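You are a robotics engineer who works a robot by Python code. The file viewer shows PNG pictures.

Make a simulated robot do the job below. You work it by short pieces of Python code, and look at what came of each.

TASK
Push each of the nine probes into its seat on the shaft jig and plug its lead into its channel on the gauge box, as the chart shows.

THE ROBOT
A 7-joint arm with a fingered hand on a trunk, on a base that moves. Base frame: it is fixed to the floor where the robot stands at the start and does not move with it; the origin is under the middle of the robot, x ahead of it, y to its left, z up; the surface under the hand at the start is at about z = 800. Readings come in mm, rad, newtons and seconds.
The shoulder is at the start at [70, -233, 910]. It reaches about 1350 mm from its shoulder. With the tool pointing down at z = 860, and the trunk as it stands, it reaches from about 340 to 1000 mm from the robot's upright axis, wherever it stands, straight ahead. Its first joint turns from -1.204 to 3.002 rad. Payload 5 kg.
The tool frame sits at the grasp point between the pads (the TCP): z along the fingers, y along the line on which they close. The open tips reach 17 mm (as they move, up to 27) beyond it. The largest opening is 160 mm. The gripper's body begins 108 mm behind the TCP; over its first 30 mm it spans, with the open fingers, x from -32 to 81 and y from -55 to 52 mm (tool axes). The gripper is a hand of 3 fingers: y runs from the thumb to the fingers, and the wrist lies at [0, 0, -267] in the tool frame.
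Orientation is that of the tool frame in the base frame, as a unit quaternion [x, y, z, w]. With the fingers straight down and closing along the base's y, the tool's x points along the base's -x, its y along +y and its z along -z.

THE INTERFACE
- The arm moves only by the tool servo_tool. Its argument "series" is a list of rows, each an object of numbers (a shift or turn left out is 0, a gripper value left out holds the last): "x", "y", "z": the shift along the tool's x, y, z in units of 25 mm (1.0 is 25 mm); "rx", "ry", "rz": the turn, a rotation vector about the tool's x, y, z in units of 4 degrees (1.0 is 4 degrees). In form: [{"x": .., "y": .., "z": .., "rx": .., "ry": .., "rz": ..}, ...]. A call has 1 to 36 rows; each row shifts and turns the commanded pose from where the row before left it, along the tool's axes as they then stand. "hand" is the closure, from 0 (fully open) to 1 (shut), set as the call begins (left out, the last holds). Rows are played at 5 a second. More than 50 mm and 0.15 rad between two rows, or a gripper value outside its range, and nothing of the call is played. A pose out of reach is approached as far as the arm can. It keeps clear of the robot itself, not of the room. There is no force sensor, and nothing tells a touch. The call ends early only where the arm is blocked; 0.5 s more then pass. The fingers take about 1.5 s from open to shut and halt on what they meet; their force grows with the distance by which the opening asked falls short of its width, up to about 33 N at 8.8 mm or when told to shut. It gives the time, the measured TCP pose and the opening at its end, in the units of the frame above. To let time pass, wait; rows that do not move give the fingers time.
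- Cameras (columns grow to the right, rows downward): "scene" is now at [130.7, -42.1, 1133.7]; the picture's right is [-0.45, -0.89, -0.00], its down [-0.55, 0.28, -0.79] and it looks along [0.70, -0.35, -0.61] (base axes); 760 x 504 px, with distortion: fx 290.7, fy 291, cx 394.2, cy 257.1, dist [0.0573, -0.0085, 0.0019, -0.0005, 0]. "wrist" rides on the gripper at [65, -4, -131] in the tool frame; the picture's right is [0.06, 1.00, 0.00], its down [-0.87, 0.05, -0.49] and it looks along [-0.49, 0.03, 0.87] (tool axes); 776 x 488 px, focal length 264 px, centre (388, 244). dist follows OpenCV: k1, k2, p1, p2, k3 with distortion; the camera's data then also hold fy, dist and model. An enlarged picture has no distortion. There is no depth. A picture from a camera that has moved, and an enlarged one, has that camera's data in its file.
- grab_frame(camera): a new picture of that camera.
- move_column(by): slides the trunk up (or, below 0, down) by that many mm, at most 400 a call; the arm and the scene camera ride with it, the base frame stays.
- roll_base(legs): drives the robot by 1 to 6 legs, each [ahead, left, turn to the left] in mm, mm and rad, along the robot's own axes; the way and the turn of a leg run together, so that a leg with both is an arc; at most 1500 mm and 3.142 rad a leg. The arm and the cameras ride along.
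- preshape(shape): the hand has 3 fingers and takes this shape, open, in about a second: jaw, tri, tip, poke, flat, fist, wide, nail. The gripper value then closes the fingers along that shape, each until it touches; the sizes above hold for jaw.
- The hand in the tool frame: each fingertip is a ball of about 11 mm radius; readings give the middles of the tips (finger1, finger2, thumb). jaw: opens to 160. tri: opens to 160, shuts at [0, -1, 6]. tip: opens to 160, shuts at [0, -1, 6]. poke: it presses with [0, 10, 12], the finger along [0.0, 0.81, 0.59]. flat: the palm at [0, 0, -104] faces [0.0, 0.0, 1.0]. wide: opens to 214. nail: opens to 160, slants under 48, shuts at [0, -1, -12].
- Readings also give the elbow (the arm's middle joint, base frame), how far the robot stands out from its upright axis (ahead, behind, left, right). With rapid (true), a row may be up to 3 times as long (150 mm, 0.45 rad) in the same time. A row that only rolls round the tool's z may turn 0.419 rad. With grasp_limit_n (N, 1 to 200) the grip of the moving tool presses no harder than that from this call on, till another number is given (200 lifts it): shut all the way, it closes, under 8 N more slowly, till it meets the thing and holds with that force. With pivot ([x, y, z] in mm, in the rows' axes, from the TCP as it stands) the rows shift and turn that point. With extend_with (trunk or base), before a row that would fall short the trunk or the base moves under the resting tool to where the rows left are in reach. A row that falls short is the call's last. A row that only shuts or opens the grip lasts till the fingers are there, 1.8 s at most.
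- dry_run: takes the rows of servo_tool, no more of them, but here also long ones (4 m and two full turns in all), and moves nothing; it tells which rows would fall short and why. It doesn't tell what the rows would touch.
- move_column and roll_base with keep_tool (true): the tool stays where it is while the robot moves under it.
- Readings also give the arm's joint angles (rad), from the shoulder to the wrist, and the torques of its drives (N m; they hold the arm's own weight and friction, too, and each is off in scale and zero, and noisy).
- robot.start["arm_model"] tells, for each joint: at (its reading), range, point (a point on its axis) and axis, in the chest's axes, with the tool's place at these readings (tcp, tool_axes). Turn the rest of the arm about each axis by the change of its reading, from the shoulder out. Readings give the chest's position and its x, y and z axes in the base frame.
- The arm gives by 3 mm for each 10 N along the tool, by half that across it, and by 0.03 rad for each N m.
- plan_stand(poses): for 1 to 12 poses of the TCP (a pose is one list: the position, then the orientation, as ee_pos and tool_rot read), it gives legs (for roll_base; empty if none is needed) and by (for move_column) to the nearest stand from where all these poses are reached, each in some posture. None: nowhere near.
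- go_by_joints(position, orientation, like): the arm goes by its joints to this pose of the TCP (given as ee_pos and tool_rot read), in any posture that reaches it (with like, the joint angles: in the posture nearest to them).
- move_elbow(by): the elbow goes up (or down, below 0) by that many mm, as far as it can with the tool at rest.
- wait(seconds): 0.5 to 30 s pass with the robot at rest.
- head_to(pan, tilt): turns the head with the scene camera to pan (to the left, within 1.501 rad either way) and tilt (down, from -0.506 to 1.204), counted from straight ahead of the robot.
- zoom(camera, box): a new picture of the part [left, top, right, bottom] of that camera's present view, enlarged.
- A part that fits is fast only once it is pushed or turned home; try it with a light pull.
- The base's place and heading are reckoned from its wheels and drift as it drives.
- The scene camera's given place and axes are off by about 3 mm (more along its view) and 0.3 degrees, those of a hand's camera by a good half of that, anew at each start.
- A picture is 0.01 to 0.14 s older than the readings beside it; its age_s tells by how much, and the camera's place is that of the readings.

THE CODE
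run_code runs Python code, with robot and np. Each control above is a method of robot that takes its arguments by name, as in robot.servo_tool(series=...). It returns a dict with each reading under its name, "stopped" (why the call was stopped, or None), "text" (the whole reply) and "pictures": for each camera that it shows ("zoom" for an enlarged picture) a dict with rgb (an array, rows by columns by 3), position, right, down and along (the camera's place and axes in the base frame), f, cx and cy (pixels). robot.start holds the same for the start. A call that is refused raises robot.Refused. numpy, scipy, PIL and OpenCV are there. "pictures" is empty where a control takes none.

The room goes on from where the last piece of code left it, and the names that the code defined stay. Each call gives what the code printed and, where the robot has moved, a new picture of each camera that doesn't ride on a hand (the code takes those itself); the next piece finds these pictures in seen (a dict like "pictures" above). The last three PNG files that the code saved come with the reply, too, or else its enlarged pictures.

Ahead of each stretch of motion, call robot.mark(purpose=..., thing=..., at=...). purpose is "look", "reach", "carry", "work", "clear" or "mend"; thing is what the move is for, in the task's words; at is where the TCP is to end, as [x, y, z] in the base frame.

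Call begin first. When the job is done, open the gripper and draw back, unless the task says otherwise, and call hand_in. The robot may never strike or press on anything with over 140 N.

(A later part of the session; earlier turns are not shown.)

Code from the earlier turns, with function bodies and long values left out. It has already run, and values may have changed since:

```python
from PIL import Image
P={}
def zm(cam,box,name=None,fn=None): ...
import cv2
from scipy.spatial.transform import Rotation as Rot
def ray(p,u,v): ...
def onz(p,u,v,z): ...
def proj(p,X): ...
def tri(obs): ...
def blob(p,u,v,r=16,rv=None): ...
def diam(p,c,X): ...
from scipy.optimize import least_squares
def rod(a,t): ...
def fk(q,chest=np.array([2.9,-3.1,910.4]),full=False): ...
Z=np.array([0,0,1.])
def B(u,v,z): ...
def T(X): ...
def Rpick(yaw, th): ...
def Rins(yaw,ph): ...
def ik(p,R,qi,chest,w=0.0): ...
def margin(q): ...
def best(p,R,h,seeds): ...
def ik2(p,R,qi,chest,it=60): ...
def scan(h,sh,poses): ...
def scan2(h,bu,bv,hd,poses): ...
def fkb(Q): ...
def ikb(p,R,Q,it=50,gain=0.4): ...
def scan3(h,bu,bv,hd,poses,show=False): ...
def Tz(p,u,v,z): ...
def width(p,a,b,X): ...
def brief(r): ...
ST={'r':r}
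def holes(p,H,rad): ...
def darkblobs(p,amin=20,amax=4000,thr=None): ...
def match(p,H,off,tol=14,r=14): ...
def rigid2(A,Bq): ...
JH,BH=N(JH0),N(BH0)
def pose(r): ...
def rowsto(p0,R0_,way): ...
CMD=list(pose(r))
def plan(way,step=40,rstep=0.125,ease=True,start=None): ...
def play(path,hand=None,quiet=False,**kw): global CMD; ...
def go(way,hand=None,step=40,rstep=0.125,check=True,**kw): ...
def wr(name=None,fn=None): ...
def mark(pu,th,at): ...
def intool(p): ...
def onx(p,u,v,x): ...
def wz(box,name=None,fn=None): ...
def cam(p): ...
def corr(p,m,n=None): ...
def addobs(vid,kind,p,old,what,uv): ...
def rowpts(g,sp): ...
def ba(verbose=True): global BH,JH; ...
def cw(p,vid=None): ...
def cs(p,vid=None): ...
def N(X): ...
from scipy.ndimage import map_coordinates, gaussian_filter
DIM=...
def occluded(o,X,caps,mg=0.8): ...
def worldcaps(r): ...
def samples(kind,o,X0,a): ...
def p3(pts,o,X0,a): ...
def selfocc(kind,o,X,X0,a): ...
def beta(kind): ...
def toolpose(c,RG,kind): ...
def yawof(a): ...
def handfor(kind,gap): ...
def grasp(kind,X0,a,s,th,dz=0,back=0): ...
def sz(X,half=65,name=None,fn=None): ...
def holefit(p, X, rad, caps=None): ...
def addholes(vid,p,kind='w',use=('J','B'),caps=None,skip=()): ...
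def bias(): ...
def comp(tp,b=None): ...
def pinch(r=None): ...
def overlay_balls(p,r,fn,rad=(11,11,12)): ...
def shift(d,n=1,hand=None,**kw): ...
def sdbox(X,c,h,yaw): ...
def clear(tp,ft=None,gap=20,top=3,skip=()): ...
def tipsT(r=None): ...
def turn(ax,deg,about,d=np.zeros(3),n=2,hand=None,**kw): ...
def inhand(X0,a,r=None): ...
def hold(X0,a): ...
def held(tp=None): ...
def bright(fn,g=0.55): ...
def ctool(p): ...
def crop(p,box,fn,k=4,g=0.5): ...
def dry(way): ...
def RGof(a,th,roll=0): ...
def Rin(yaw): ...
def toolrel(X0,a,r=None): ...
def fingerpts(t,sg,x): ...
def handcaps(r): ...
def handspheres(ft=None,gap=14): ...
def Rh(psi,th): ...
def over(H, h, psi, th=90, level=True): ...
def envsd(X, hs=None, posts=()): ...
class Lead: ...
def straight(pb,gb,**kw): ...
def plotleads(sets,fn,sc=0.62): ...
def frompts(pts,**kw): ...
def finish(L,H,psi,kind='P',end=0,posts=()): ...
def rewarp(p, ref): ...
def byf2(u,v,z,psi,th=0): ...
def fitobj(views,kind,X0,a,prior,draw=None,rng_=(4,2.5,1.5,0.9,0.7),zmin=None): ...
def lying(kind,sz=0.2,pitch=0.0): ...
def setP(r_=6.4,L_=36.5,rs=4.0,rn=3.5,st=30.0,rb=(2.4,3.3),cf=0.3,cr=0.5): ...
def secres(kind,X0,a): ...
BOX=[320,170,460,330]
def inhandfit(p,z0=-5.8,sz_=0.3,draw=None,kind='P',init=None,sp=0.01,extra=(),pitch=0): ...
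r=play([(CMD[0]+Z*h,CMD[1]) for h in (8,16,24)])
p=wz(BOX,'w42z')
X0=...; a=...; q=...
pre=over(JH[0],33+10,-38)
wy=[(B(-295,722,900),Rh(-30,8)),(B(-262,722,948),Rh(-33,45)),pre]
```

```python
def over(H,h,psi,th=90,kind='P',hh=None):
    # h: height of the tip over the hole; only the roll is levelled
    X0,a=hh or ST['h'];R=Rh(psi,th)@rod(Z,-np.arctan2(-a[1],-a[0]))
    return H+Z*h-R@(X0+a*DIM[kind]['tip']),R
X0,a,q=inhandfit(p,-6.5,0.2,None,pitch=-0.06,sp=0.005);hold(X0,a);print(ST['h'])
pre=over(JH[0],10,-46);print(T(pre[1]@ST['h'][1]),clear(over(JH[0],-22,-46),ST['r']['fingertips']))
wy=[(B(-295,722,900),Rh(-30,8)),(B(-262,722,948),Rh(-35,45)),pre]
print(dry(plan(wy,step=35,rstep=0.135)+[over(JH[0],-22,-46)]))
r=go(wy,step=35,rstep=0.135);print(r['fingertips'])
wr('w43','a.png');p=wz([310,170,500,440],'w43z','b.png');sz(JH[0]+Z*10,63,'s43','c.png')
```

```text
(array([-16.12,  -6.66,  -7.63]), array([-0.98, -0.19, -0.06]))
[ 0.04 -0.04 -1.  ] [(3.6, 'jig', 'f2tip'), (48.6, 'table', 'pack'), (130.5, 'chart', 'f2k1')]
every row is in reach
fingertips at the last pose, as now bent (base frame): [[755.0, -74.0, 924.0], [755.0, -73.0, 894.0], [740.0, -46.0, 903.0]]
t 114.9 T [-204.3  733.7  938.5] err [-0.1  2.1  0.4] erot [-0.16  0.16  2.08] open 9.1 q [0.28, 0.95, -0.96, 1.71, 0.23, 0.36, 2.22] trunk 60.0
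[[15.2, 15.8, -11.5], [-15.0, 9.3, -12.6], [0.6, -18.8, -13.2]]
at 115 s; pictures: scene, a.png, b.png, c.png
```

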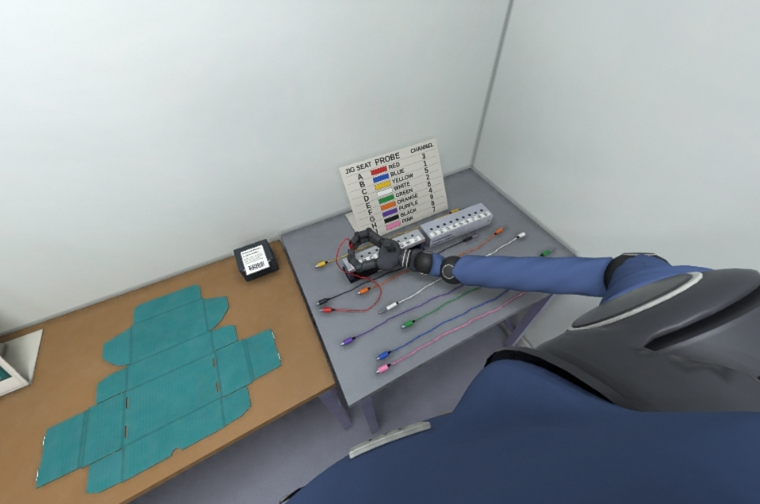

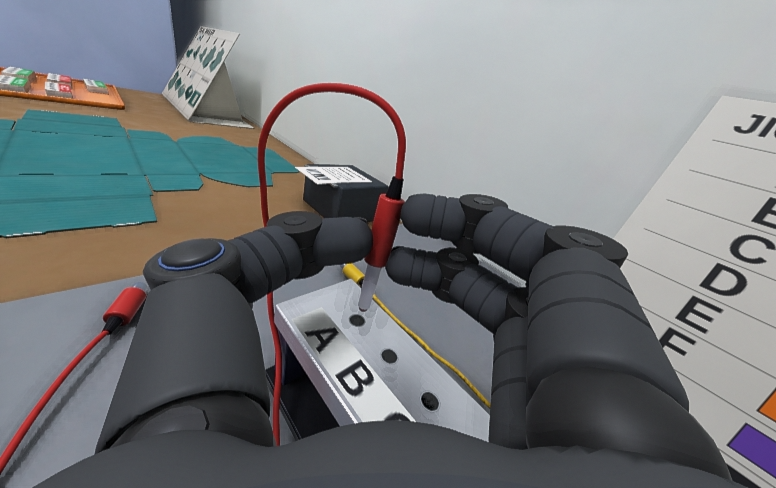

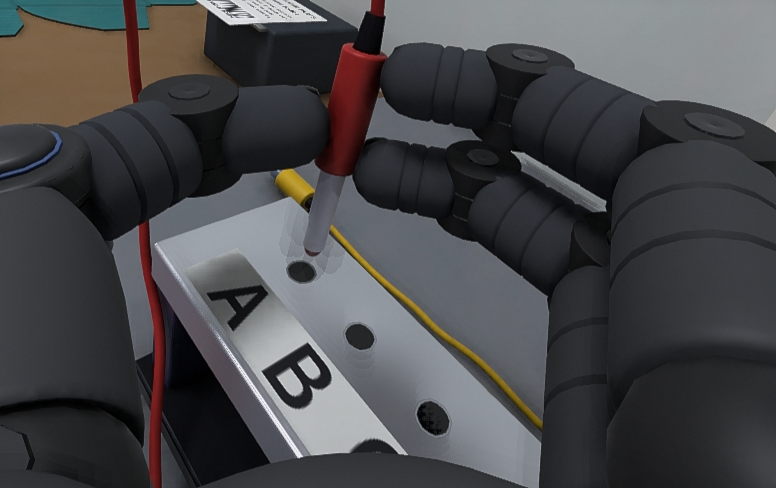

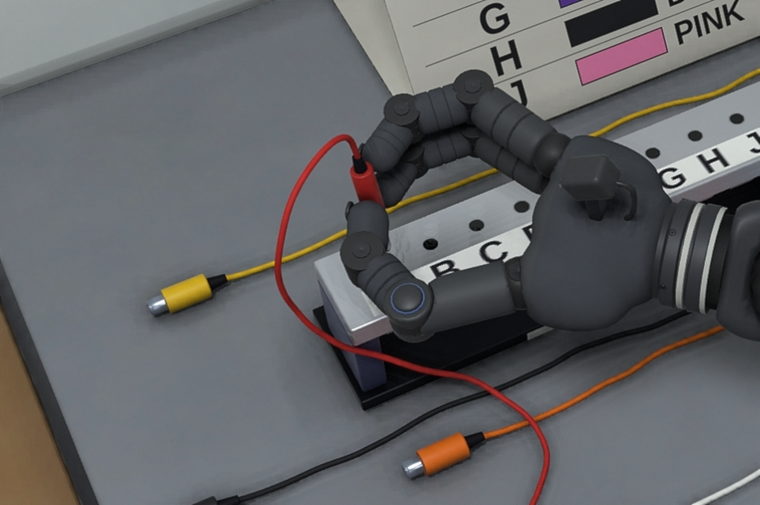

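```python
def resync():
    p,R=pose(ST['r']);e=np.degrees(np.linalg.norm(Rot.from_matrix(R@CMD[1].T).as_rotvec()))
    if e>0.8: CMD[1]=R;print('resynced',round(e,2))
resync()
def localfix(pc,sets,caps=None,sig=1.5,verbose=True,sigpx=0.4):
    # move the camera so that the holes it sees fall on the model's holes
    Xs=[];uvs=[];rads=[]
    for H,rad in sets:
        for X in H:
            o=holefit(pc,X,rad,caps)
            if o: Xs.append(X);uvs.append(o[0]);rads.append(o[2])
    if not Xs: print('no holes');return pc,np.zeros(3)
    Xs=np.array(Xs);uvs=np.array(uvs)
    def mk(d): q=dict(pc);q['position']=np.array(pc['position'])+d;return q
    s=least_squares(lambda d:np.r_[((proj(mk(d),Xs)-uvs)/sigpx).ravel(),d/sig],np.zeros(3))
    if verbose: print('holes',len(Xs),'cam shift',T(s.x).round(2),'res px',np.abs(s.fun[:-3]*sigpx).max().round(2),'rad',np.round(rads,2))
    return mk(s.x),s.x
rr=ST['r'];caps=worldcaps(rr);pt,Rt=pose(rr)
wl,dw=localfix(cw(P['w43z']),[(JH,4.55)],caps,sig=2)
sl,ds=localfix(cs(P['s43'],'s2'),[(JH,4.55)],None,sig=2)
ptl=pt+dw;capsl=[(a_+dw,b_+dw,c_) for a_,b_,c_ in caps]
def pri(z0,s1,pitch,s2): return lambda X,a:np.array([((X-a*18.25-ptl)@Rt[:,2]-z0)/s1,((Rt.T@a)[2]-pitch)/s2])
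X0,a=held();X0=X0+dw
for views,pr in(([(wl,capsl)],pri(-6.3,0.3,-0.05,0.03)),([(wl,capsl)],pri(-6.3,3,-0.05,0.05)),([(wl,capsl),(sl,capsl)],pri(-6.3,2,-0.05,0.05))):
    X1,a1_,q=fitobj(views,'P',X0,a,pr,'a.png',rng_=(2,1.2,0.8,0.6));print(q,'tool',(Rt.T@(X1-ptl)).round(2),(Rt.T@a1_).round(3),'tip-hole',T(X1+a1_*32.7-JH[0]).round(2),T(a1_),secres('P',X1,a1_))
```

```text
resynced 2.09
holes 3 cam shift [-1.7  -1.97  0.22] res px 0.33 rad [4.97 4.45 4.43]
holes 6 cam shift [-0.1  -0.4   0.32] res px 0.15 rad [4.3  4.4  4.59 4.38 4.34 4.38]
(67, 0.7) tool [-17.31  -5.89  -7.61] [-0.98 -0.16 -0.07] tip-hole [0.05 1.46 9.66] [ 0.07 -0.03 -1.  ] {'ring0': -0.52, 'ring1': 0.14, 'ring2': 0.43, 'sec1': 0.11, 'sec3': 0.19}
(69, 0.8) tool [-17.1   -5.68  -7.96] [-0.99 -0.14 -0.09] tip-hole [1.31 1.21 9.98] [ 0.1  -0.03 -0.99] {'ring0': -0.58, 'ring1': 0.08, 'ring2': 0.09, 'sec1': 0.26, 'sec2': 0.06}
(143, 0.71) tool [-14.89  -5.26 -11.05] [-0.99 -0.15 -0.06] tip-hole [ 2.62 -0.47 12.15] [ 0.07 -0.02 -1.  ] {'ring0': -0.51, 'ring1': 0.57, 'ring2': 0.06, 'sec0': 0.15, 'sec1': 0.13, 'sec2': -0.05}
at 115 s; pictures: a.png
```

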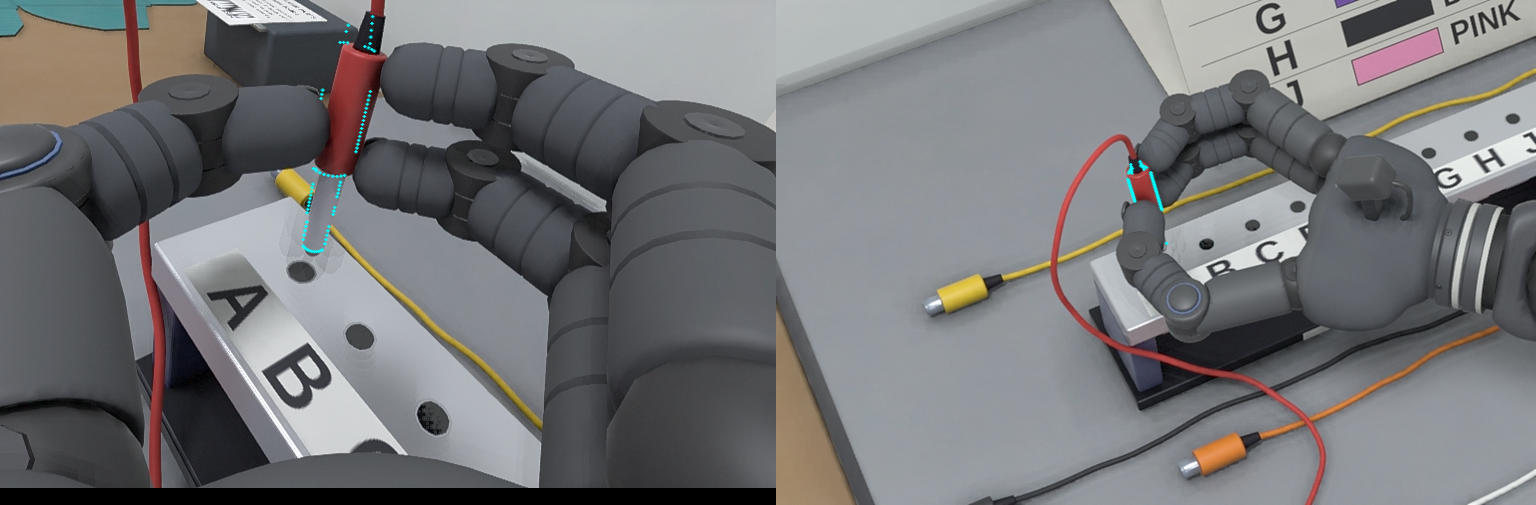

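```python
def holefit(p,X,rad,caps=None):
    im=gaussian_filter(cv2.cvtColor(p['rgb'],cv2.COLOR_RGB2GRAY).astype(float),0.7);h,w_=im.shape
    an=np.linspace(0,2*np.pi,48,endpoint=False);D=np.c_[np.cos(an),np.sin(an),0*an];X=X.copy();o=np.array(p['position'])
    uv=proj(p,X)[0]
    if not(8<uv[0]<w_-8 and 8<uv[1]<h-8) or (X-o)@p['along']<20: return None
    smp=lambda Q:(lambda uv:map_coordinates(im,[uv[:,1],uv[:,0]],order=1,mode='nearest').reshape(Q.shape[:-1]))(proj(p,Q.reshape(-1,3)))
    g=np.arange(-5,5.1,0.5);G=X+np.stack(np.meshgrid(g,g,[0]),-1).reshape(-1,3)
    sc=np.median(smp(G[:,None]+D[None,::2]*(rad+1.6)),axis=1)-smp(G[:,None]+D[None,::2]*(rad-0.8)).mean(1);X=G[sc.argmax()].copy()
    for it in range(3):
        ts=np.arange(-1.6,1.7,0.05);Q=X+D[:,None]*(rad+ts)[None,:,None];val=smp(Q);uv=proj(p,Q[:,-1])
        dark=np.median(val[:,:8]);br=np.median(val[:,-8:]);thr=dark+0.38*(br-dark)
        if br<dark*1.5+8: return None
        ab=val>thr;i=ab.argmax(1);ok=ab.any(1)&(i>0)&(uv[:,0]>1)&(uv[:,0]<w_-2)&(uv[:,1]>1)&(uv[:,1]<h-2)
        if caps: ok&=~occluded(o,X+D*rad,caps)
        if ok.sum()<30: return None
        k=np.arange(48);fr=(thr-val[k,i-1])/np.maximum(val[k,i]-val[k,i-1],1e-6);E=(X+D*(rad+ts[i-1]+0.05*fr)[:,None])[ok,:2]
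        s=least_squares(lambda x:np.linalg.norm(E-x[:2],axis=1)-x[2],[X[0],X[1],rad],loss='cauchy',f_scale=0.15);X[:2]=s.x[:2]
    if np.median(np.abs(s.fun))>0.13 or abs(s.x[2]-rad)>0.35 or np.mean(np.abs(s.fun)<0.25)<0.75: return None
    return proj(p,X)[0],X,s.x[2]
def initpix(pc,pt,Rt,pa,sa,pb,sb,z0=-6.3):
    def hit(uv):
        o,d=ray(pc,*uv);return o+d*(z0-(o-pt)@Rt[:,2])/(d@Rt[:,2])
    A,B_=hit(pa),hit(pb);a=(A-B_)/np.linalg.norm(A-B_)*np.sign(sa-sb);return (A+B_)/2-a*(sa+sb)/2,a
wl,dw=localfix(cw(P['w43z']),[(JH,4.45)],caps,sig=2)
sl,ds=localfix(cs(P['s43'],'s2'),[(JH,4.4)],None,sig=2)
ptl=pt+dw;capsl=[(a_+dw,b_+dw,c_) for a_,b_,c_ in caps]
X0,a=initpix(wl,ptl,Rt,(313,249),29.7,(376,15),-46.5)
for views,pr in(([(wl,capsl)],pri(-6.3,0.3,-0.05,0.03)),([(wl,capsl)],pri(-6.3,3,-0.05,0.05)),([(wl,capsl),(sl,capsl)],pri(-6.3,2,-0.05,0.05))):
    X1,a1_,q=fitobj(views,'P',X0,a,pr,'a.png',rng_=(2,1.2,0.8,0.6));print(q,'tool',(Rt.T@(X1-ptl)).round(2),(Rt.T@a1_).round(3),'tip-hole',T(X1+a1_*32.7-JH[0]).round(2),T(a1_),secres('P',X1,a1_))
im=np.array(Image.open('a.png'));Image.fromarray(np.hstack([cv2.resize(im[0:300,230:440],None,fx=3,fy=3),cv2.resize(im[120:270,1090:1195],None,fx=6,fy=6)])).save('a.png')
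```

```text
holes 3 cam shift [-1.68 -1.99  0.27] res px 0.51 rad [4.7  4.41 4.37]
holes 6 cam shift [-0.11 -0.41  0.38] res px 0.22 rad [4.08 4.26 4.4  4.25 4.22 4.22]
(88, 0.86) tool [-17.09  -3.97  -8.12] [-0.98 -0.19 -0.1 ] tip-hole [ 1.49  1.   10.33] [ 0.07 -0.07 -1.  ] {'ring0': -0.16, 'ring1': 0.09, 'ring2': 0.25, 'sec0': 0.09, 'sec1': 0.0, 'sec2': 0.04, 'sec3': 0.12}
(91, 0.89) tool [-16.3   -3.94  -9.14] [-0.98 -0.19 -0.1 ] tip-hole [ 2.15  0.16 11.12] [ 0.07 -0.07 -1.  ] {'ring0': -0.08, 'ring1': 0.08, 'ring2': 0.05, 'sec0': 0.02, 'sec1': 0.0, 'sec2': -0.04, 'sec3': 0.12}
(157, 0.84) tool [-15.41  -3.87 -10.18] [-0.98 -0.19 -0.1 ] tip-hole [ 2.85 -0.67 12.01] [ 0.07 -0.07 -1.  ] {'ring0': 0.11, 'ring1': 0.45, 'ring2': -0.07, 'sec0': -0.03, 'sec1': -0.02, 'sec2': -0.04, 'sec3': 0.02}
at 115 s; pictures: a.png
```

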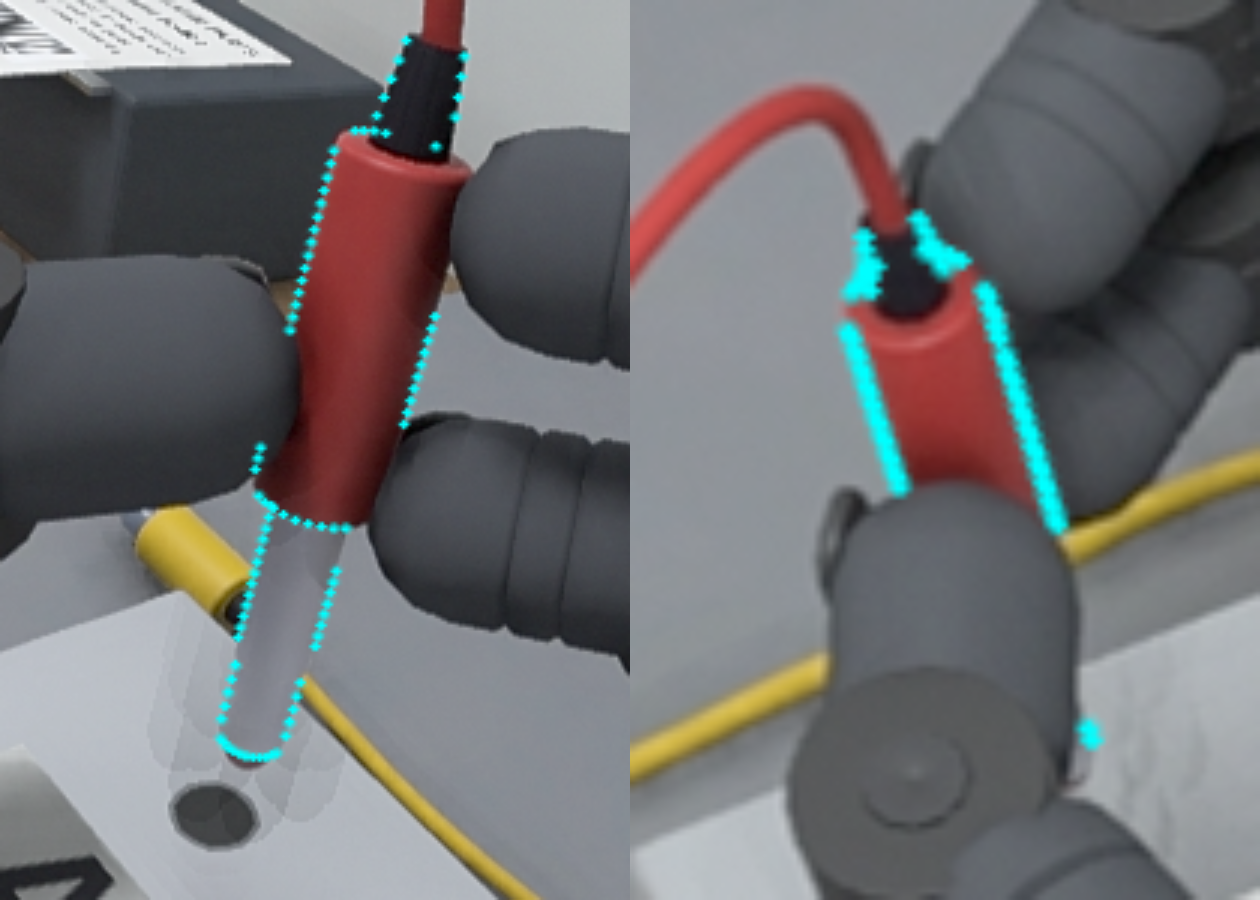

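```python
ms=[]
for k,p_ in P.items():
    if 'r' in p_ and k.startswith('w'):
        t=intool(p_);ms.append(np.r_[t['position'],Rot.from_matrix(np.stack([t['right'],t['down'],t['along']],1)).as_rotvec()])
ms=np.array(ms);MNT=np.median(ms,0);print(MNT,ms.std(0))
MR=Rot.from_rotvec(MNT[3:]).as_matrix()
def tpose(p):
    o,C=cam(p);Rt=C@MR.T;u_,s_,vt=np.linalg.svd(Rt);Rt=u_@vt;return o-Rt@MNT[:3],Rt
print(T(tpose(P['w43z'])[0]),T(pose(ST['r'])[0]),T(tpose(P['w43'])[0]))
def capsof(p,d=0):
    pt,Rt=tpose(p);pt=pt+d;return [(pt+Rt@a,pt+Rt@b,q) for a,b,q in handcaps(p['r'])]
def measure(H,kind,row,z0,pitch=0,s1=1.0,s2=0.04,pix=None,box=(310,170,500,440),scene=True,draw='a.png',zmin=None,nm=None,rng_=(2,1.2,0.8,0.6)):
    p=wz(box,nm);ST['lastp']=p;rad=4.4 if kind=='P' else 5.65
    wl,dw=localfix(cw(p),[(row,rad)],capsof(p),sig=2);pt,Rt=tpose(p);pt=pt+dw;caps=capsof(p,dw);views=[(wl,caps)]
    if scene:
        sp=sz(H+Z*10,63);sl,ds=localfix(cs(sp,'s2'),[(row,rad-0.15)],caps,sig=1);views.append((sl,caps))
    X0,a=held((pt,Rt)) if pix is None else initpix(wl,pt,Rt,*pix,z0=z0)
    L=DIM[kind]['L'];pr=lambda X,a:np.array([((X-a*L/2-pt)@Rt[:,2]-z0)/s1,((Rt.T@a)[2]-pitch)/s2])
    for vs in([views[:1],views] if scene else [views]):
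        X1,a1,q=fitobj(vs,kind,X0,a,pr,draw,rng_=rng_,zmin=H[2]+0.5);X0,a=X1,a1
        print(q,'tool',(Rt.T@(X1-pt)).round(2),(Rt.T@a1).round(3),'tip-hole',T(X1+a1*DIM[kind]['tip']-H).round(2),'axis',T(a1).round(3),secres(kind,X1,a1))
    ST['h']=(Rt.T@(X1-pt),Rt.T@a1);ST['obj']=(X1,a1);ST['dw']=pt-pose(ST['r'])[0];ST['tp']=(pt,Rt)
    if draw:
        im=np.array(Image.open(draw));outs=[];x0=0
        for (pc,c),k in zip(views,(2.2,4.5)):
            uv=proj(pc,X1)[0];w_=int(260/k);h_=int(400/k);pad=np.pad(im[:,x0:x0+pc['rgb'].shape[1]],((h_,h_),(w_,w_),(0,0)));outs.append(cv2.resize(pad[int(uv[1]):int(uv[1])+2*h_,int(uv[0]):int(uv[0])+2*w_],(520,800),interpolation=cv2.INTER_CUBIC));x0+=pc['rgb'].shape[1]
        Image.fromarray(np.hstack(outs)).save(draw)
    return X1,a1
def movetip(tip,dst,Q=np.eye(3),n=2,hand=None,ts=None,**kw):
    # tip, dst in the measured frame; turn by Q about the tip on the way
    p0,R=CMD;pt,Rt=ST['tp'];rv=Rot.from_matrix(Q).as_rotvec();path=[]
    for t in(ts if ts is not None else (np.arange(n)+1)/n):
        Qi=Rot.from_rotvec(rv*t).as_matrix();path.append((p0+(tip+(dst-tip)*t+Qi@(pt-tip))-pt,Qi@R))
    return play(path,hand,**kw)
def upright(a,frac=1.0):
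    ax=np.cross(a,-Z);return Rot.from_rotvec(ax*frac).as_matrix()
pt,Rt=tpose(P['w43z']);pt=pt+dw;ST['tp']=(pt,Rt)
tip=JH[0]+B(2.4,-0.1,11.5);ST['h']=(Rt.T@(tip-a1_*32.7-pt),Rt.T@a1_);print(ST['h'])
Q=upright(a1_,0.5);print(clear((JH[0]-Z*21+Q@(pt-tip),Q@Rt),ST['r']['fingertips']))
```

```text
[  64.89   -4.03 -129.98   -0.41   -0.39    1.47] [0.92 0.98 0.84 0.   0.   0.  ]
[-203.64  734.95  937.98] [-204.32  733.66  938.5 ] [-203.64  734.95  937.98]
(array([-15.16,  -5.11,  -9.88]), array([-0.98, -0.19, -0.1 ]))
[(1.1, 'jig', 'palm'), (37.6, 'table', 'wrist'), (125.2, 'box', 'wrist')]
at 115 s; pictures: none, as the robot has not moved
```

```python
Q=rod(Z,np.radians(-5))@upright(a1_,0.5);print(clear((JH[0]-Z*21+Q@(pt-tip),Q@Rt),ST['r']['fingertips']))
r=movetip(tip,JH[0]+Z*2.0,Q,2);print(r['fingertips'])
X1,a1=measure(JH[0],'P',JH,-7.8,-0.09,nm='w44z')
```

```text
[(1.4, 'jig', 'f2p'), (37.6, 'table', 'wrist'), (131.8, 'chart', 'f2k1')]
t 115.7 T [-204.5  734.9  929.6] err [-0.3  4.5  0.4] erot [ 0.11  0.18 -0.35] open 9.1 q [0.22, 0.9, -0.94, 1.7, 0.33, 0.34, 2.19] trunk 60.0
[[15.2, 15.8, -11.5], [-15.0, 9.3, -12.6], [0.6, -18.8, -13.2]]
holes 3 cam shift [ 0.79 -0.1   0.57] res px 0.17 rad [4.7  4.38 4.39]
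holes 6 cam shift [-0.12 -0.25  0.12] res px 0.14 rad [4.04 4.28 4.26 4.24 4.2  4.2 ]
(92, 0.97) tool [-15.43  -5.11  -9.62] [-0.98 -0.19 -0.1 ] tip-hole [0.81 1.34 1.39] axis [ 0.03 -0.04 -1.  ] {'ring0': 0.01, 'ring1': 0.01, 'ring2': 0.07, 'sec0': -0.07, 'sec1': -0.07, 'sec2': 0.03, 'sec3': 0.1}
(167, 0.9) tool [-14.74  -5.06 -10.51] [-0.98 -0.19 -0.1 ] tip-hole [1.25 0.72 2.03] axis [ 0.03 -0.04 -1.  ] {'ring0': 0.04, 'ring1': 0.08, 'ring2': 0.04, 'sec0': -0.09, 'sec1': -0.12, 'sec2': -0.0, 'sec3': 0.03}
at 116 s; pictures: scene, a.png
```

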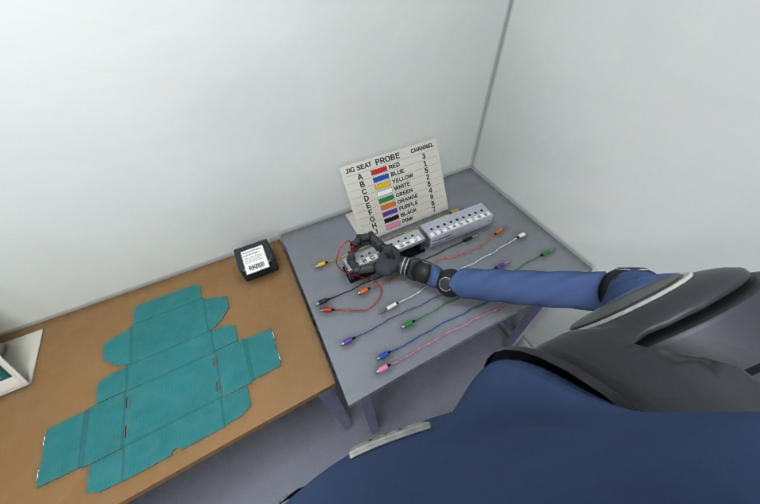

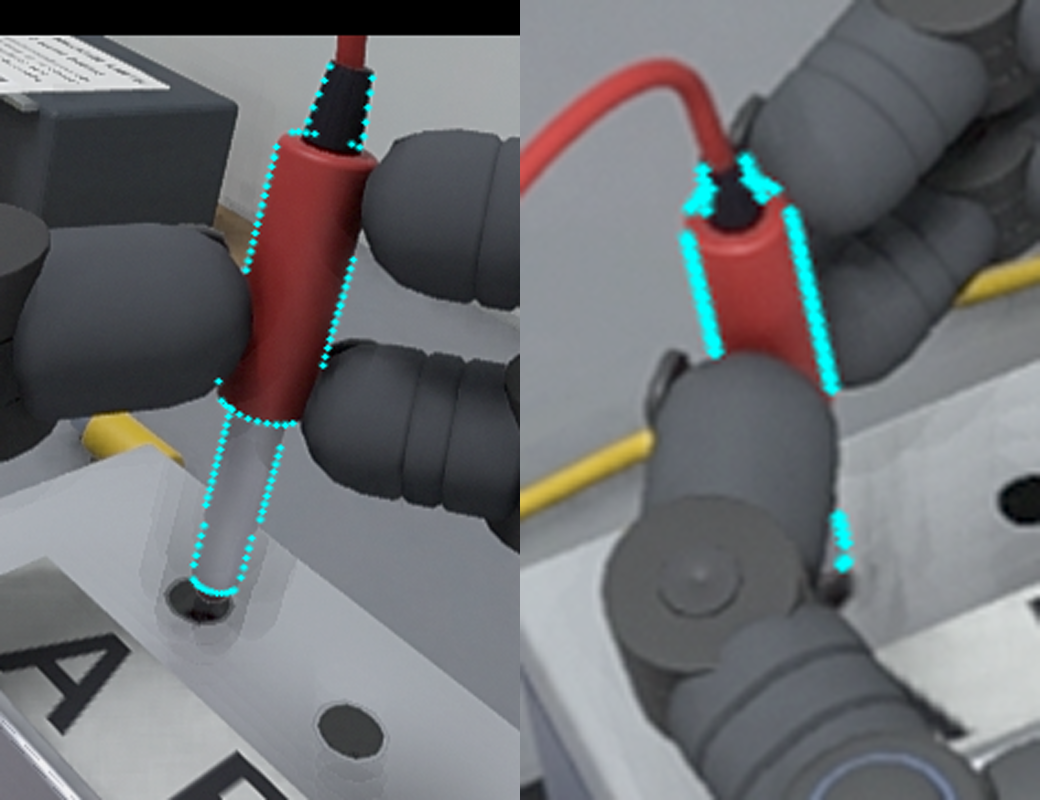

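```python
p0,R=CMD;d=B(-1.05,-0.95,0)
r=play([(p0+d-Z*h,R) for h in (0.3,2,5,9,14,19,22)]);print(r['fingertips'],r['joint torques'])
X1,a1=measure(JH[0],'P',JH[1:],-7.8,-0.07,nm='w45z')
```

```text
t 117.4 T [-205.1  731.2  908.3] err [0.1 1.8 1.1] erot [ 0.03  0.32 -0.34] open 9.1 q [0.21, 0.88, -0.94, 1.66, 0.34, 0.36, 2.18] trunk 60.0
[[15.2, 15.8, -11.5], [-15.0, 9.3, -12.6], [0.0, -18.7, -13.6]] [18.6, 27.09, 12.89, 10.08, 2.18, 0.76, -0.22]
holes 1 cam shift [0.17 1.11 1.23] res px 0.01 rad [4.28]
holes 5 cam shift [-0.08 -0.3   0.25] res px 0.22 rad [4.1  4.25 4.24 4.2  4.19]
(52, 0.88) tool [-14.45  -4.51  -8.76] [-0.98 -0.19 -0.07] tip-hole [ -1.17   1.72 -17.89] axis [ 0.01 -0.01 -1.  ] {'sec0': -0.1, 'sec1': -0.07, 'sec3': 0.53}
(140, 0.78) tool [-11.34  -4.05 -10.1 ] [-0.98 -0.19 -0.09] tip-hole [  0.08  -0.01 -14.82] axis [ 0.02 -0.03 -1.  ] {'ring0': -0.01, 'ring1': 0.08, 'sec0': -0.15, 'sec1': -0.11, 'sec3': 0.28}
at 117 s; pictures: scene, a.png
```

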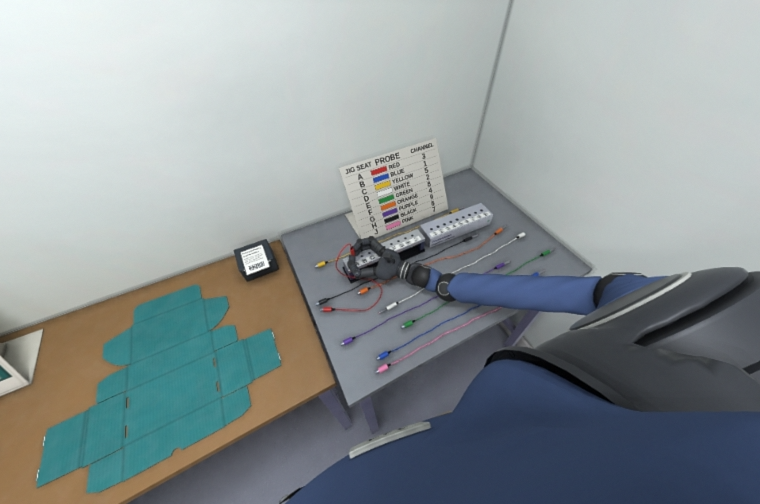

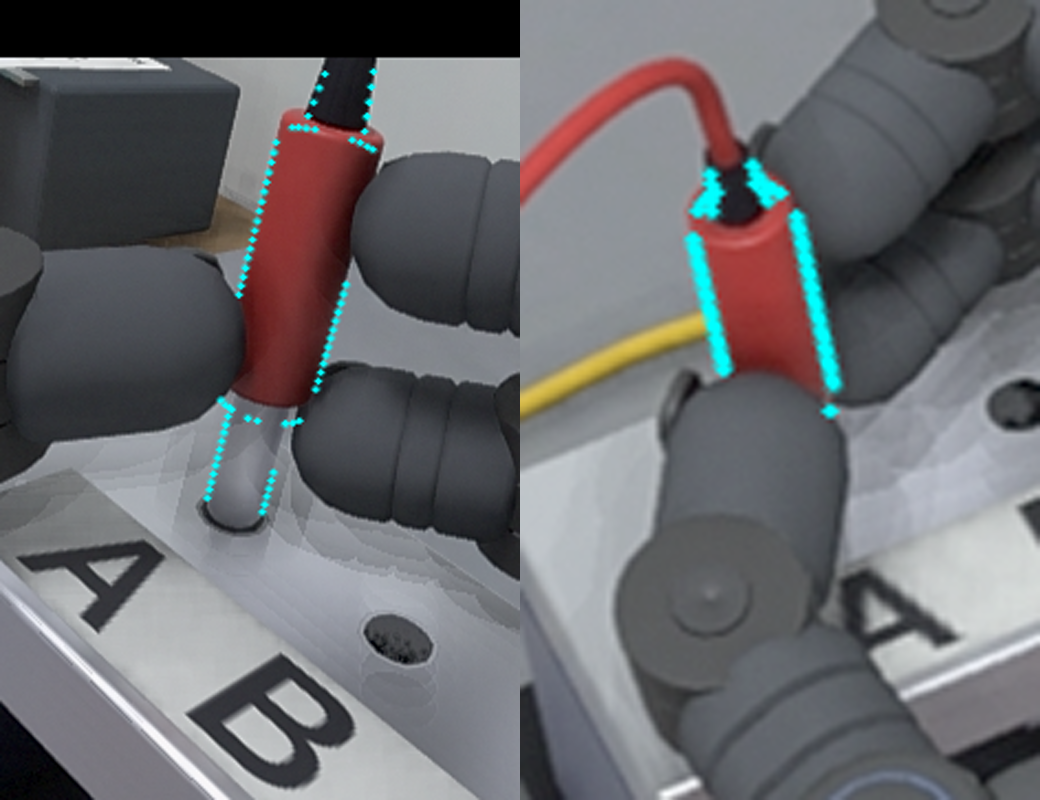

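```python
p=wz([330,235,460,320],'w45b','a.png');bright('a.png',0.7)
ST['h']=(np.array([-9.5,-4,-9.]),ST['h'][1])
X1,a1=measure(JH[0],'P',JH[1:],-7.8,-0.08,nm='w45z',draw='b.png',box=(310,150,500,420))
```

```text
holes 1 cam shift [0.18 1.11 1.22] res px 0.01 rad [4.27]
holes 5 cam shift [-0.08 -0.31  0.25] res px 0.22 rad [4.11 4.25 4.24 4.2  4.19]
(76, 0.96) tool [-9.37 -3.59 -9.08] [-0.98 -0.18 -0.08] tip-hole [ -0.45   0.94 -12.75] axis [ 0.02 -0.02 -1.  ] {'ring0': 0.05, 'ring1': -0.05, 'sec0': -0.12, 'sec1': -0.12, 'sec3': 0.05}
(148, 0.95) tool [ -8.92  -3.56 -10.04] [-0.98 -0.18 -0.09] tip-hole [  0.38  -0.14 -12.35] axis [ 0.03 -0.03 -1.  ] {'ring0': -0.02, 'ring1': 0.15, 'sec0': -0.17, 'sec1': -0.21, 'sec3': 0.0}
at 117 s; pictures: a.png, b.png
```

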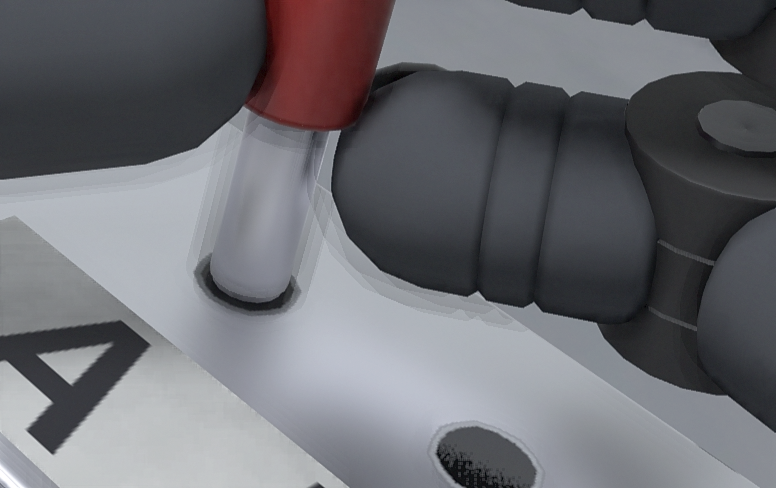

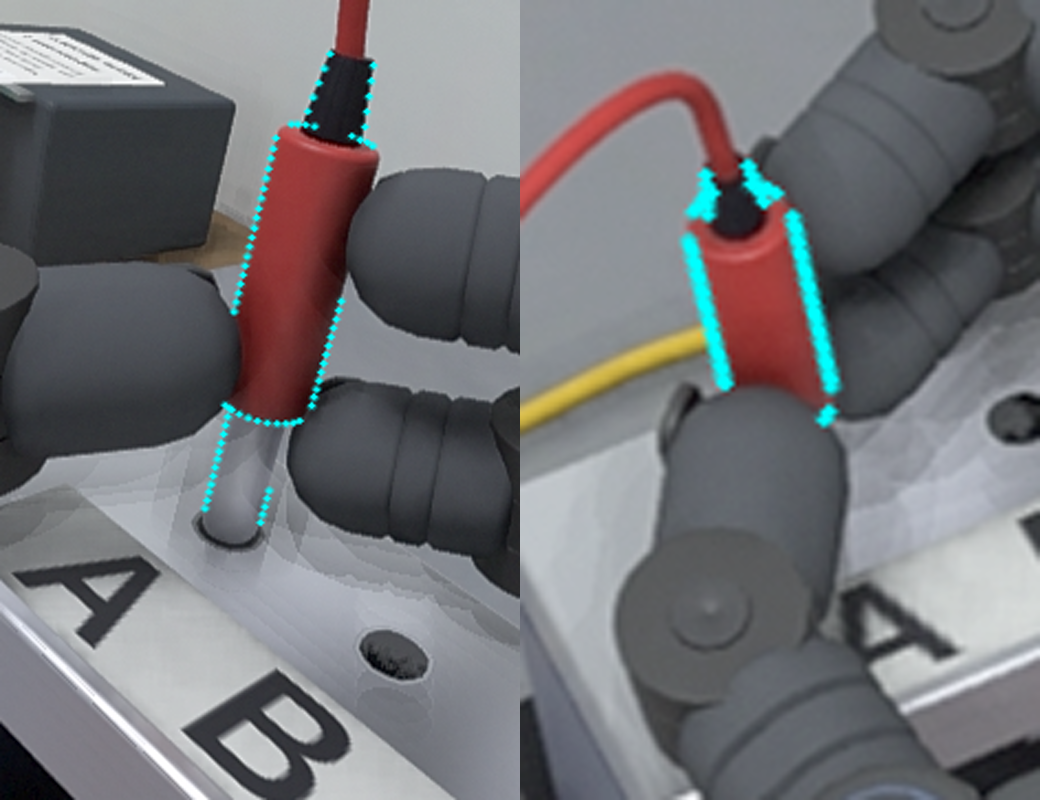

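```python
p0,R=CMD;zt_=R[:,2].copy();zt_[2]=0;zt_/=np.linalg.norm(zt_)
r=play([(p0+Z*1.2,R),(p0+Z*1.2-zt_*1.1,R),(p0-Z*0.5-zt_*1.1,R),(p0-Z*2.2-zt_*1.1,R)]);print(r['fingertips'],r['joint torques'])
p=wz([330,235,460,320],'w46b','a.png');bright('a.png',0.7)
X1,a1=measure(JH[0],'P',JH[1:],-8.3,-0.08,nm='w46z',draw='b.png',box=(310,150,500,420))
```

```text
t 118.7 T [-205.8  732.5  905.3] err [-1.3  3.9  0.3] erot [ 0.03  0.32 -0.34] open 8.5 q [0.21, 0.88, -0.94, 1.66, 0.34, 0.37, 2.18] trunk 60.0
[[15.2, 15.8, -11.5], [-14.9, 9.8, -11.0], [0.0, -18.7, -13.6]] [18.21, 25.67, 12.98, 9.68, 2.26, 0.76, -0.25]
no holes
holes 5 cam shift [-0.04 -0.31  0.18] res px 0.17 rad [4.15 4.24 4.24 4.2  4.19]
(79, 0.95) tool [-6.76 -2.91 -9.04] [-0.98 -0.18 -0.07] tip-hole [ -0.29   0.53 -12.46] axis [ 0.02 -0.01 -1.  ] {'ring0': -0.03, 'ring1': 0.07, 'sec0': -0.1, 'sec1': -0.17, 'sec3': 0.05}
(153, 0.86) tool [-6.47 -2.91 -9.66] [-0.98 -0.18 -0.09] tip-hole [  0.44  -0.5  -12.2 ] axis [ 0.03 -0.03 -1.  ] {'ring0': -0.05, 'ring1': 0.13, 'sec0': -0.11, 'sec1': -0.16, 'sec3': 0.02}
at 119 s; pictures: scene, a.png, b.png
```

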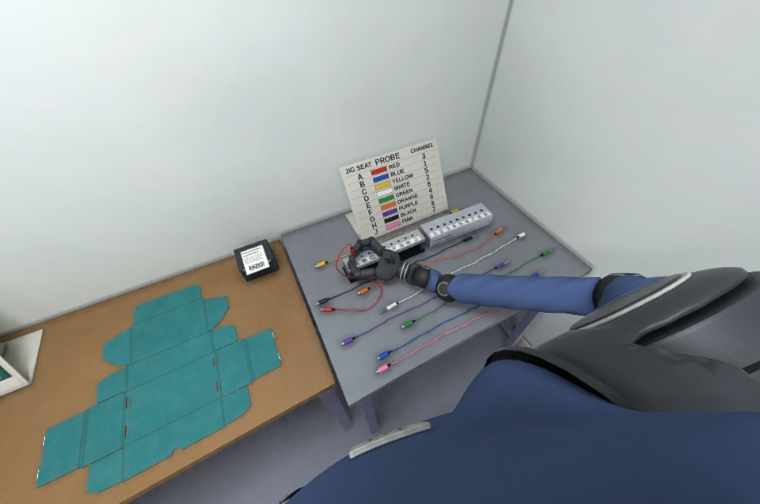

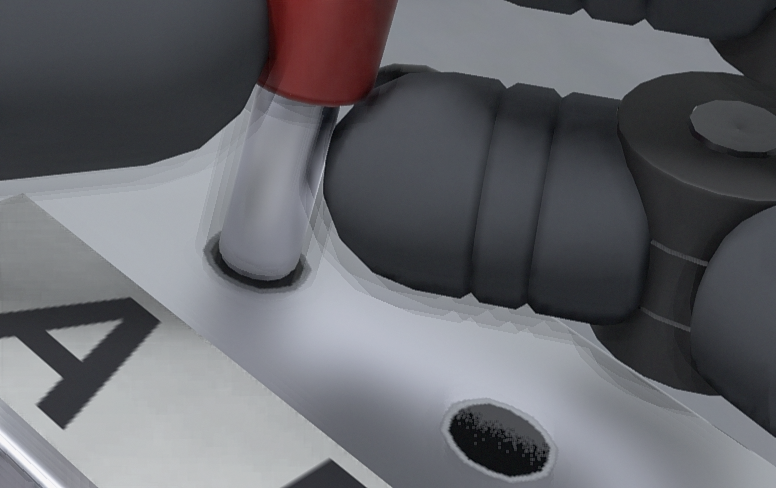

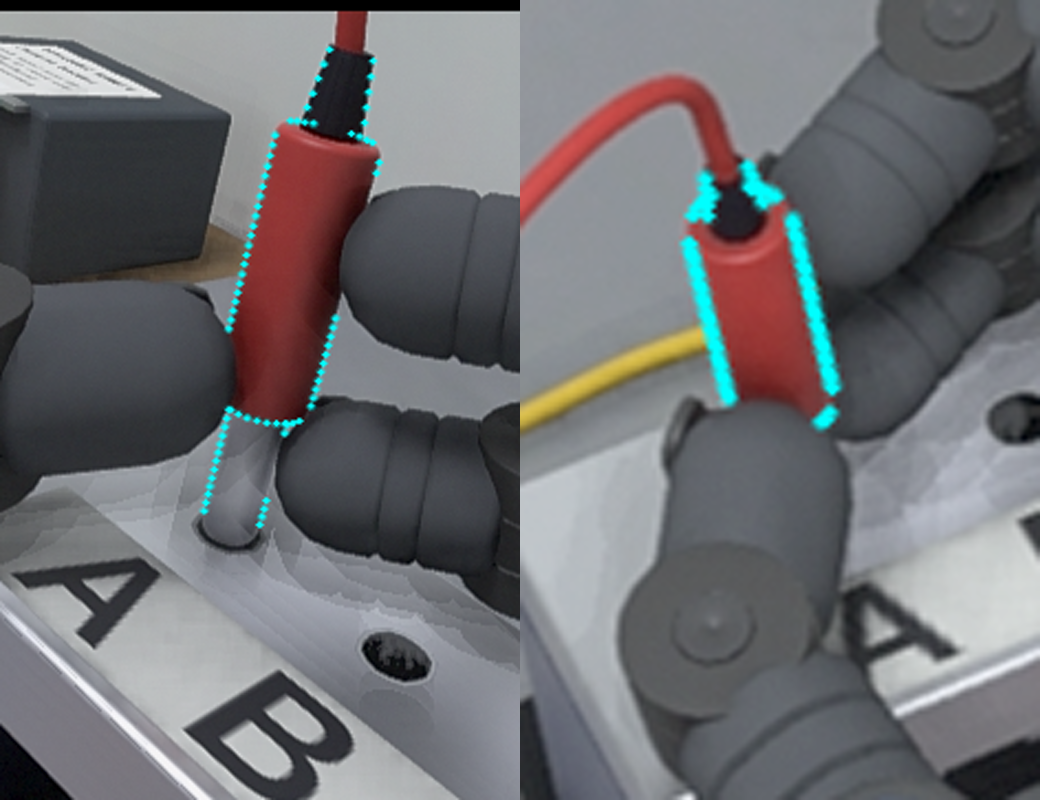

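```python
mark('work','red probe into seat A',pose(ST['r'])[0]-Z*3)
p0,R=CMD
r=play([(p0-Z*h,R) for h in (0,0,0,1.5,3,4)],hand=1.0,grasp_limit_n=12);print(r['fingertips'],r['joint torques'])
p=wz([330,235,460,320],'w47b','a.png');bright('a.png',0.7)
X1,a1=measure(JH[0],'P',JH[1:],-8.3,-0.08,nm='w47z',draw='b.png',box=(310,150,500,420),rng_=(3,2,1.2,0.8,0.6))
```

```text
t 120.2 T [-205.1  731.1  902.4] err [-0.6  2.6  1.4] erot [-0.08  0.36 -0.44] open 5.5 q [0.21, 0.87, -0.94, 1.65, 0.34, 0.37, 2.18] trunk 60.0
[[15.3, 15.6, -12.0], [-14.9, 7.5, -12.7], [0.2, -17.1, -13.4]] [16.55, 27.16, 11.6, 8.38, 1.51, 0.14, -0.28]
holes 1 cam shift [-0.84 -0.26  0.09] res px 0.01 rad [4.21]
holes 6 cam shift [-0.06 -0.23  0.23] res px 0.11 rad [4.09 4.23 4.25 4.23 4.21 4.19]
(67, 0.93) tool [-6.   -2.67 -8.84] [-0.98 -0.17 -0.07] tip-hole [  0.05   0.44 -15.26] axis [ 0.02 -0.01 -1.  ] {'ring0': -0.11, 'ring1': 0.08, 'sec0': -0.17, 'sec3': 0.03}
(137, 0.91) tool [-5.93 -2.69 -9.08] [-0.98 -0.18 -0.09] tip-hole [  0.47  -0.19 -15.19] axis [ 0.03 -0.02 -1.  ] {'ring0': -0.08, 'ring1': 0.13, 'sec0': -0.16, 'sec3': 0.05}
at 120 s; pictures: scene, a.png, b.png
```

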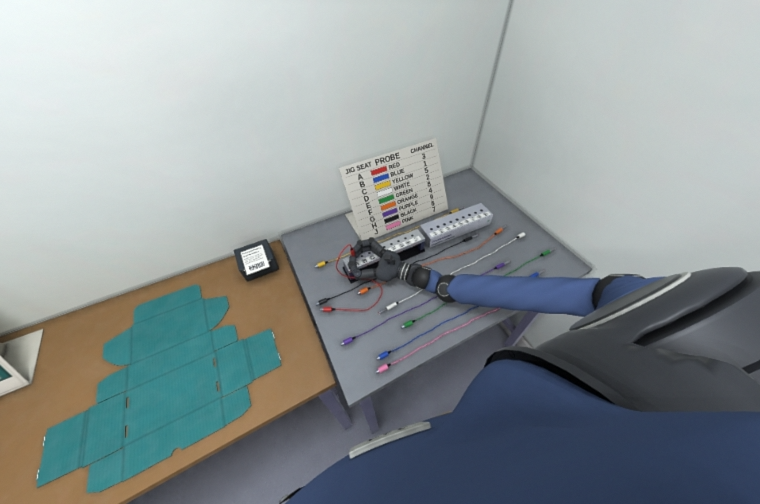

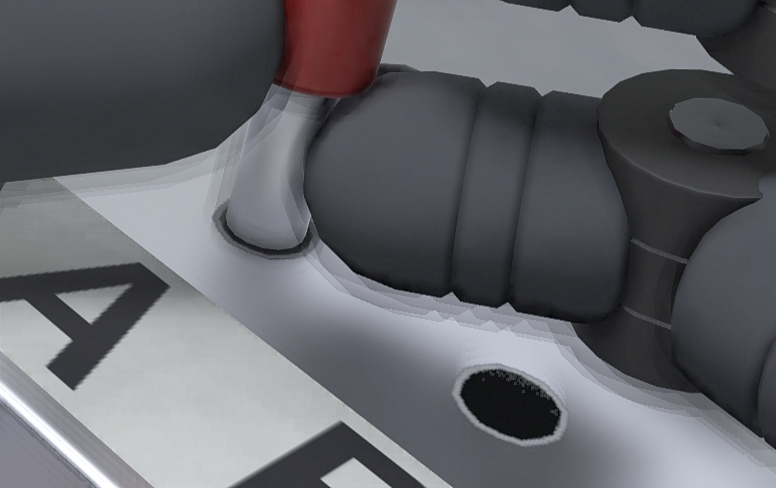

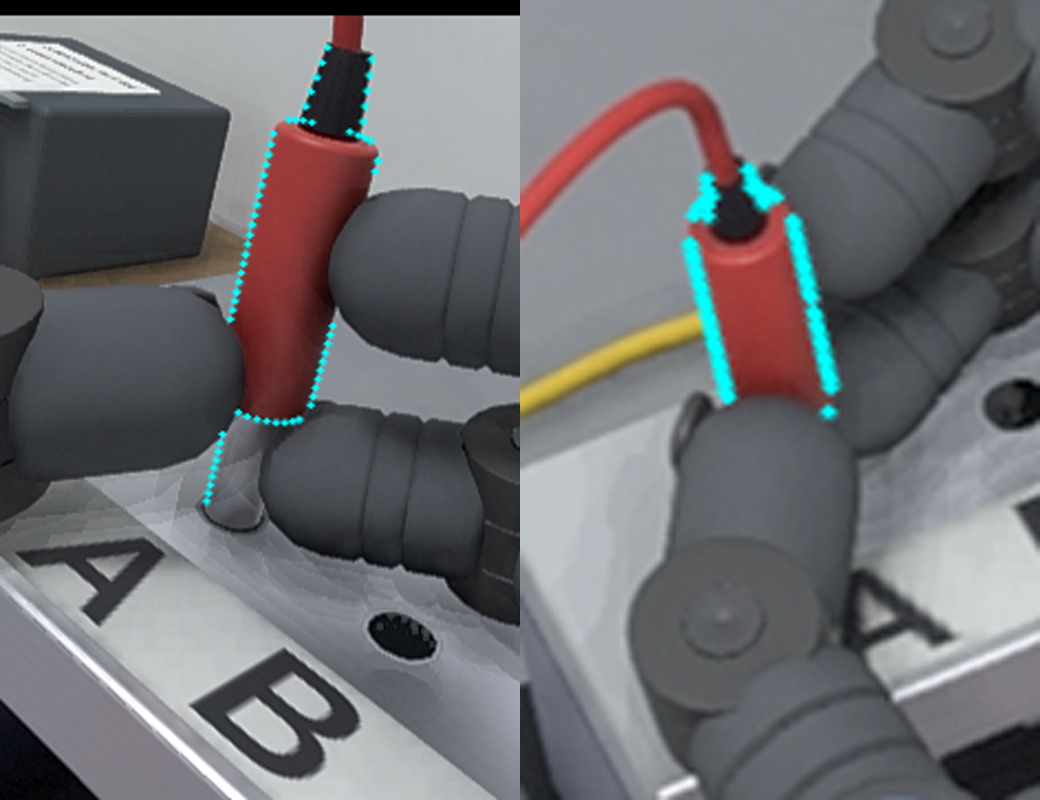

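```python
p0,R=CMD;zt_=R[:,2].copy();zt_[2]=0;zt_/=np.linalg.norm(zt_)
r=play([(p0+Z*1.0,R),(p0+Z*1.0,R),(p0+Z*2,R),(p0+Z*8+zt_*1,R),(p0+Z*15+zt_*2,R),(p0+Z*21+zt_*2.5,R)],hand=1-19.5/160);print(r['fingertips'],r['joint torques'])
def setobj(X0,a):
    pt,Rt=pose(ST['r']);ST['h']=(Rt.T@(X0-pt),Rt.T@a)
setobj(X1,a1)
X1,a1=measure(JH[0],'P',JH[1:],-11.5,-0.06,s1=3,nm='w48z',draw='b.png',box=(310,170,500,440),rng_=(3,2,1.2,0.8,0.6))
```

```text
t 121.7 T [-206.7  734.1  921.5] err [-0.6  3.6 -0.5] erot [ 0.11  0.18 -0.35] open 20.1 q [0.22, 0.9, -0.95, 1.69, 0.34, 0.34, 2.19] trunk 60.0
[[15.2, 20.1, -12.5], [-14.6, 20.7, -11.7], [-0.1, -22.4, -12.9]] [19.04, 26.67, 13.88, 10.35, 2.72, 1.48, -0.27]
holes 2 cam shift [-0.23 -0.43  0.34] res px 0.03 rad [4.27 4.15]
holes 6 cam shift [-0.11 -0.2   0.17] res px 0.11 rad [3.97 4.03 4.23 4.24 4.2  4.2 ]
(102, 0.98) tool [-24.74  -6.25 -12.62] [-0.98 -0.18 -0.08] tip-hole [ -0.21   0.12 -15.51] axis [ 0.02 -0.02 -1.  ] {'ring0': 0.08, 'ring1': -0.12, 'sec0': -0.08, 'sec1': -0.03, 'sec3': 0.12}
(176, 0.97) tool [-24.6   -6.25 -12.71] [-0.98 -0.18 -0.07] tip-hole [ -0.39   0.31 -15.39] axis [ 0.01 -0.01 -1.  ] {'ring0': 0.08, 'ring1': -0.11, 'sec0': -0.1, 'sec1': -0.03, 'sec3': 0.11}
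at 122 s; pictures: scene, b.png
```

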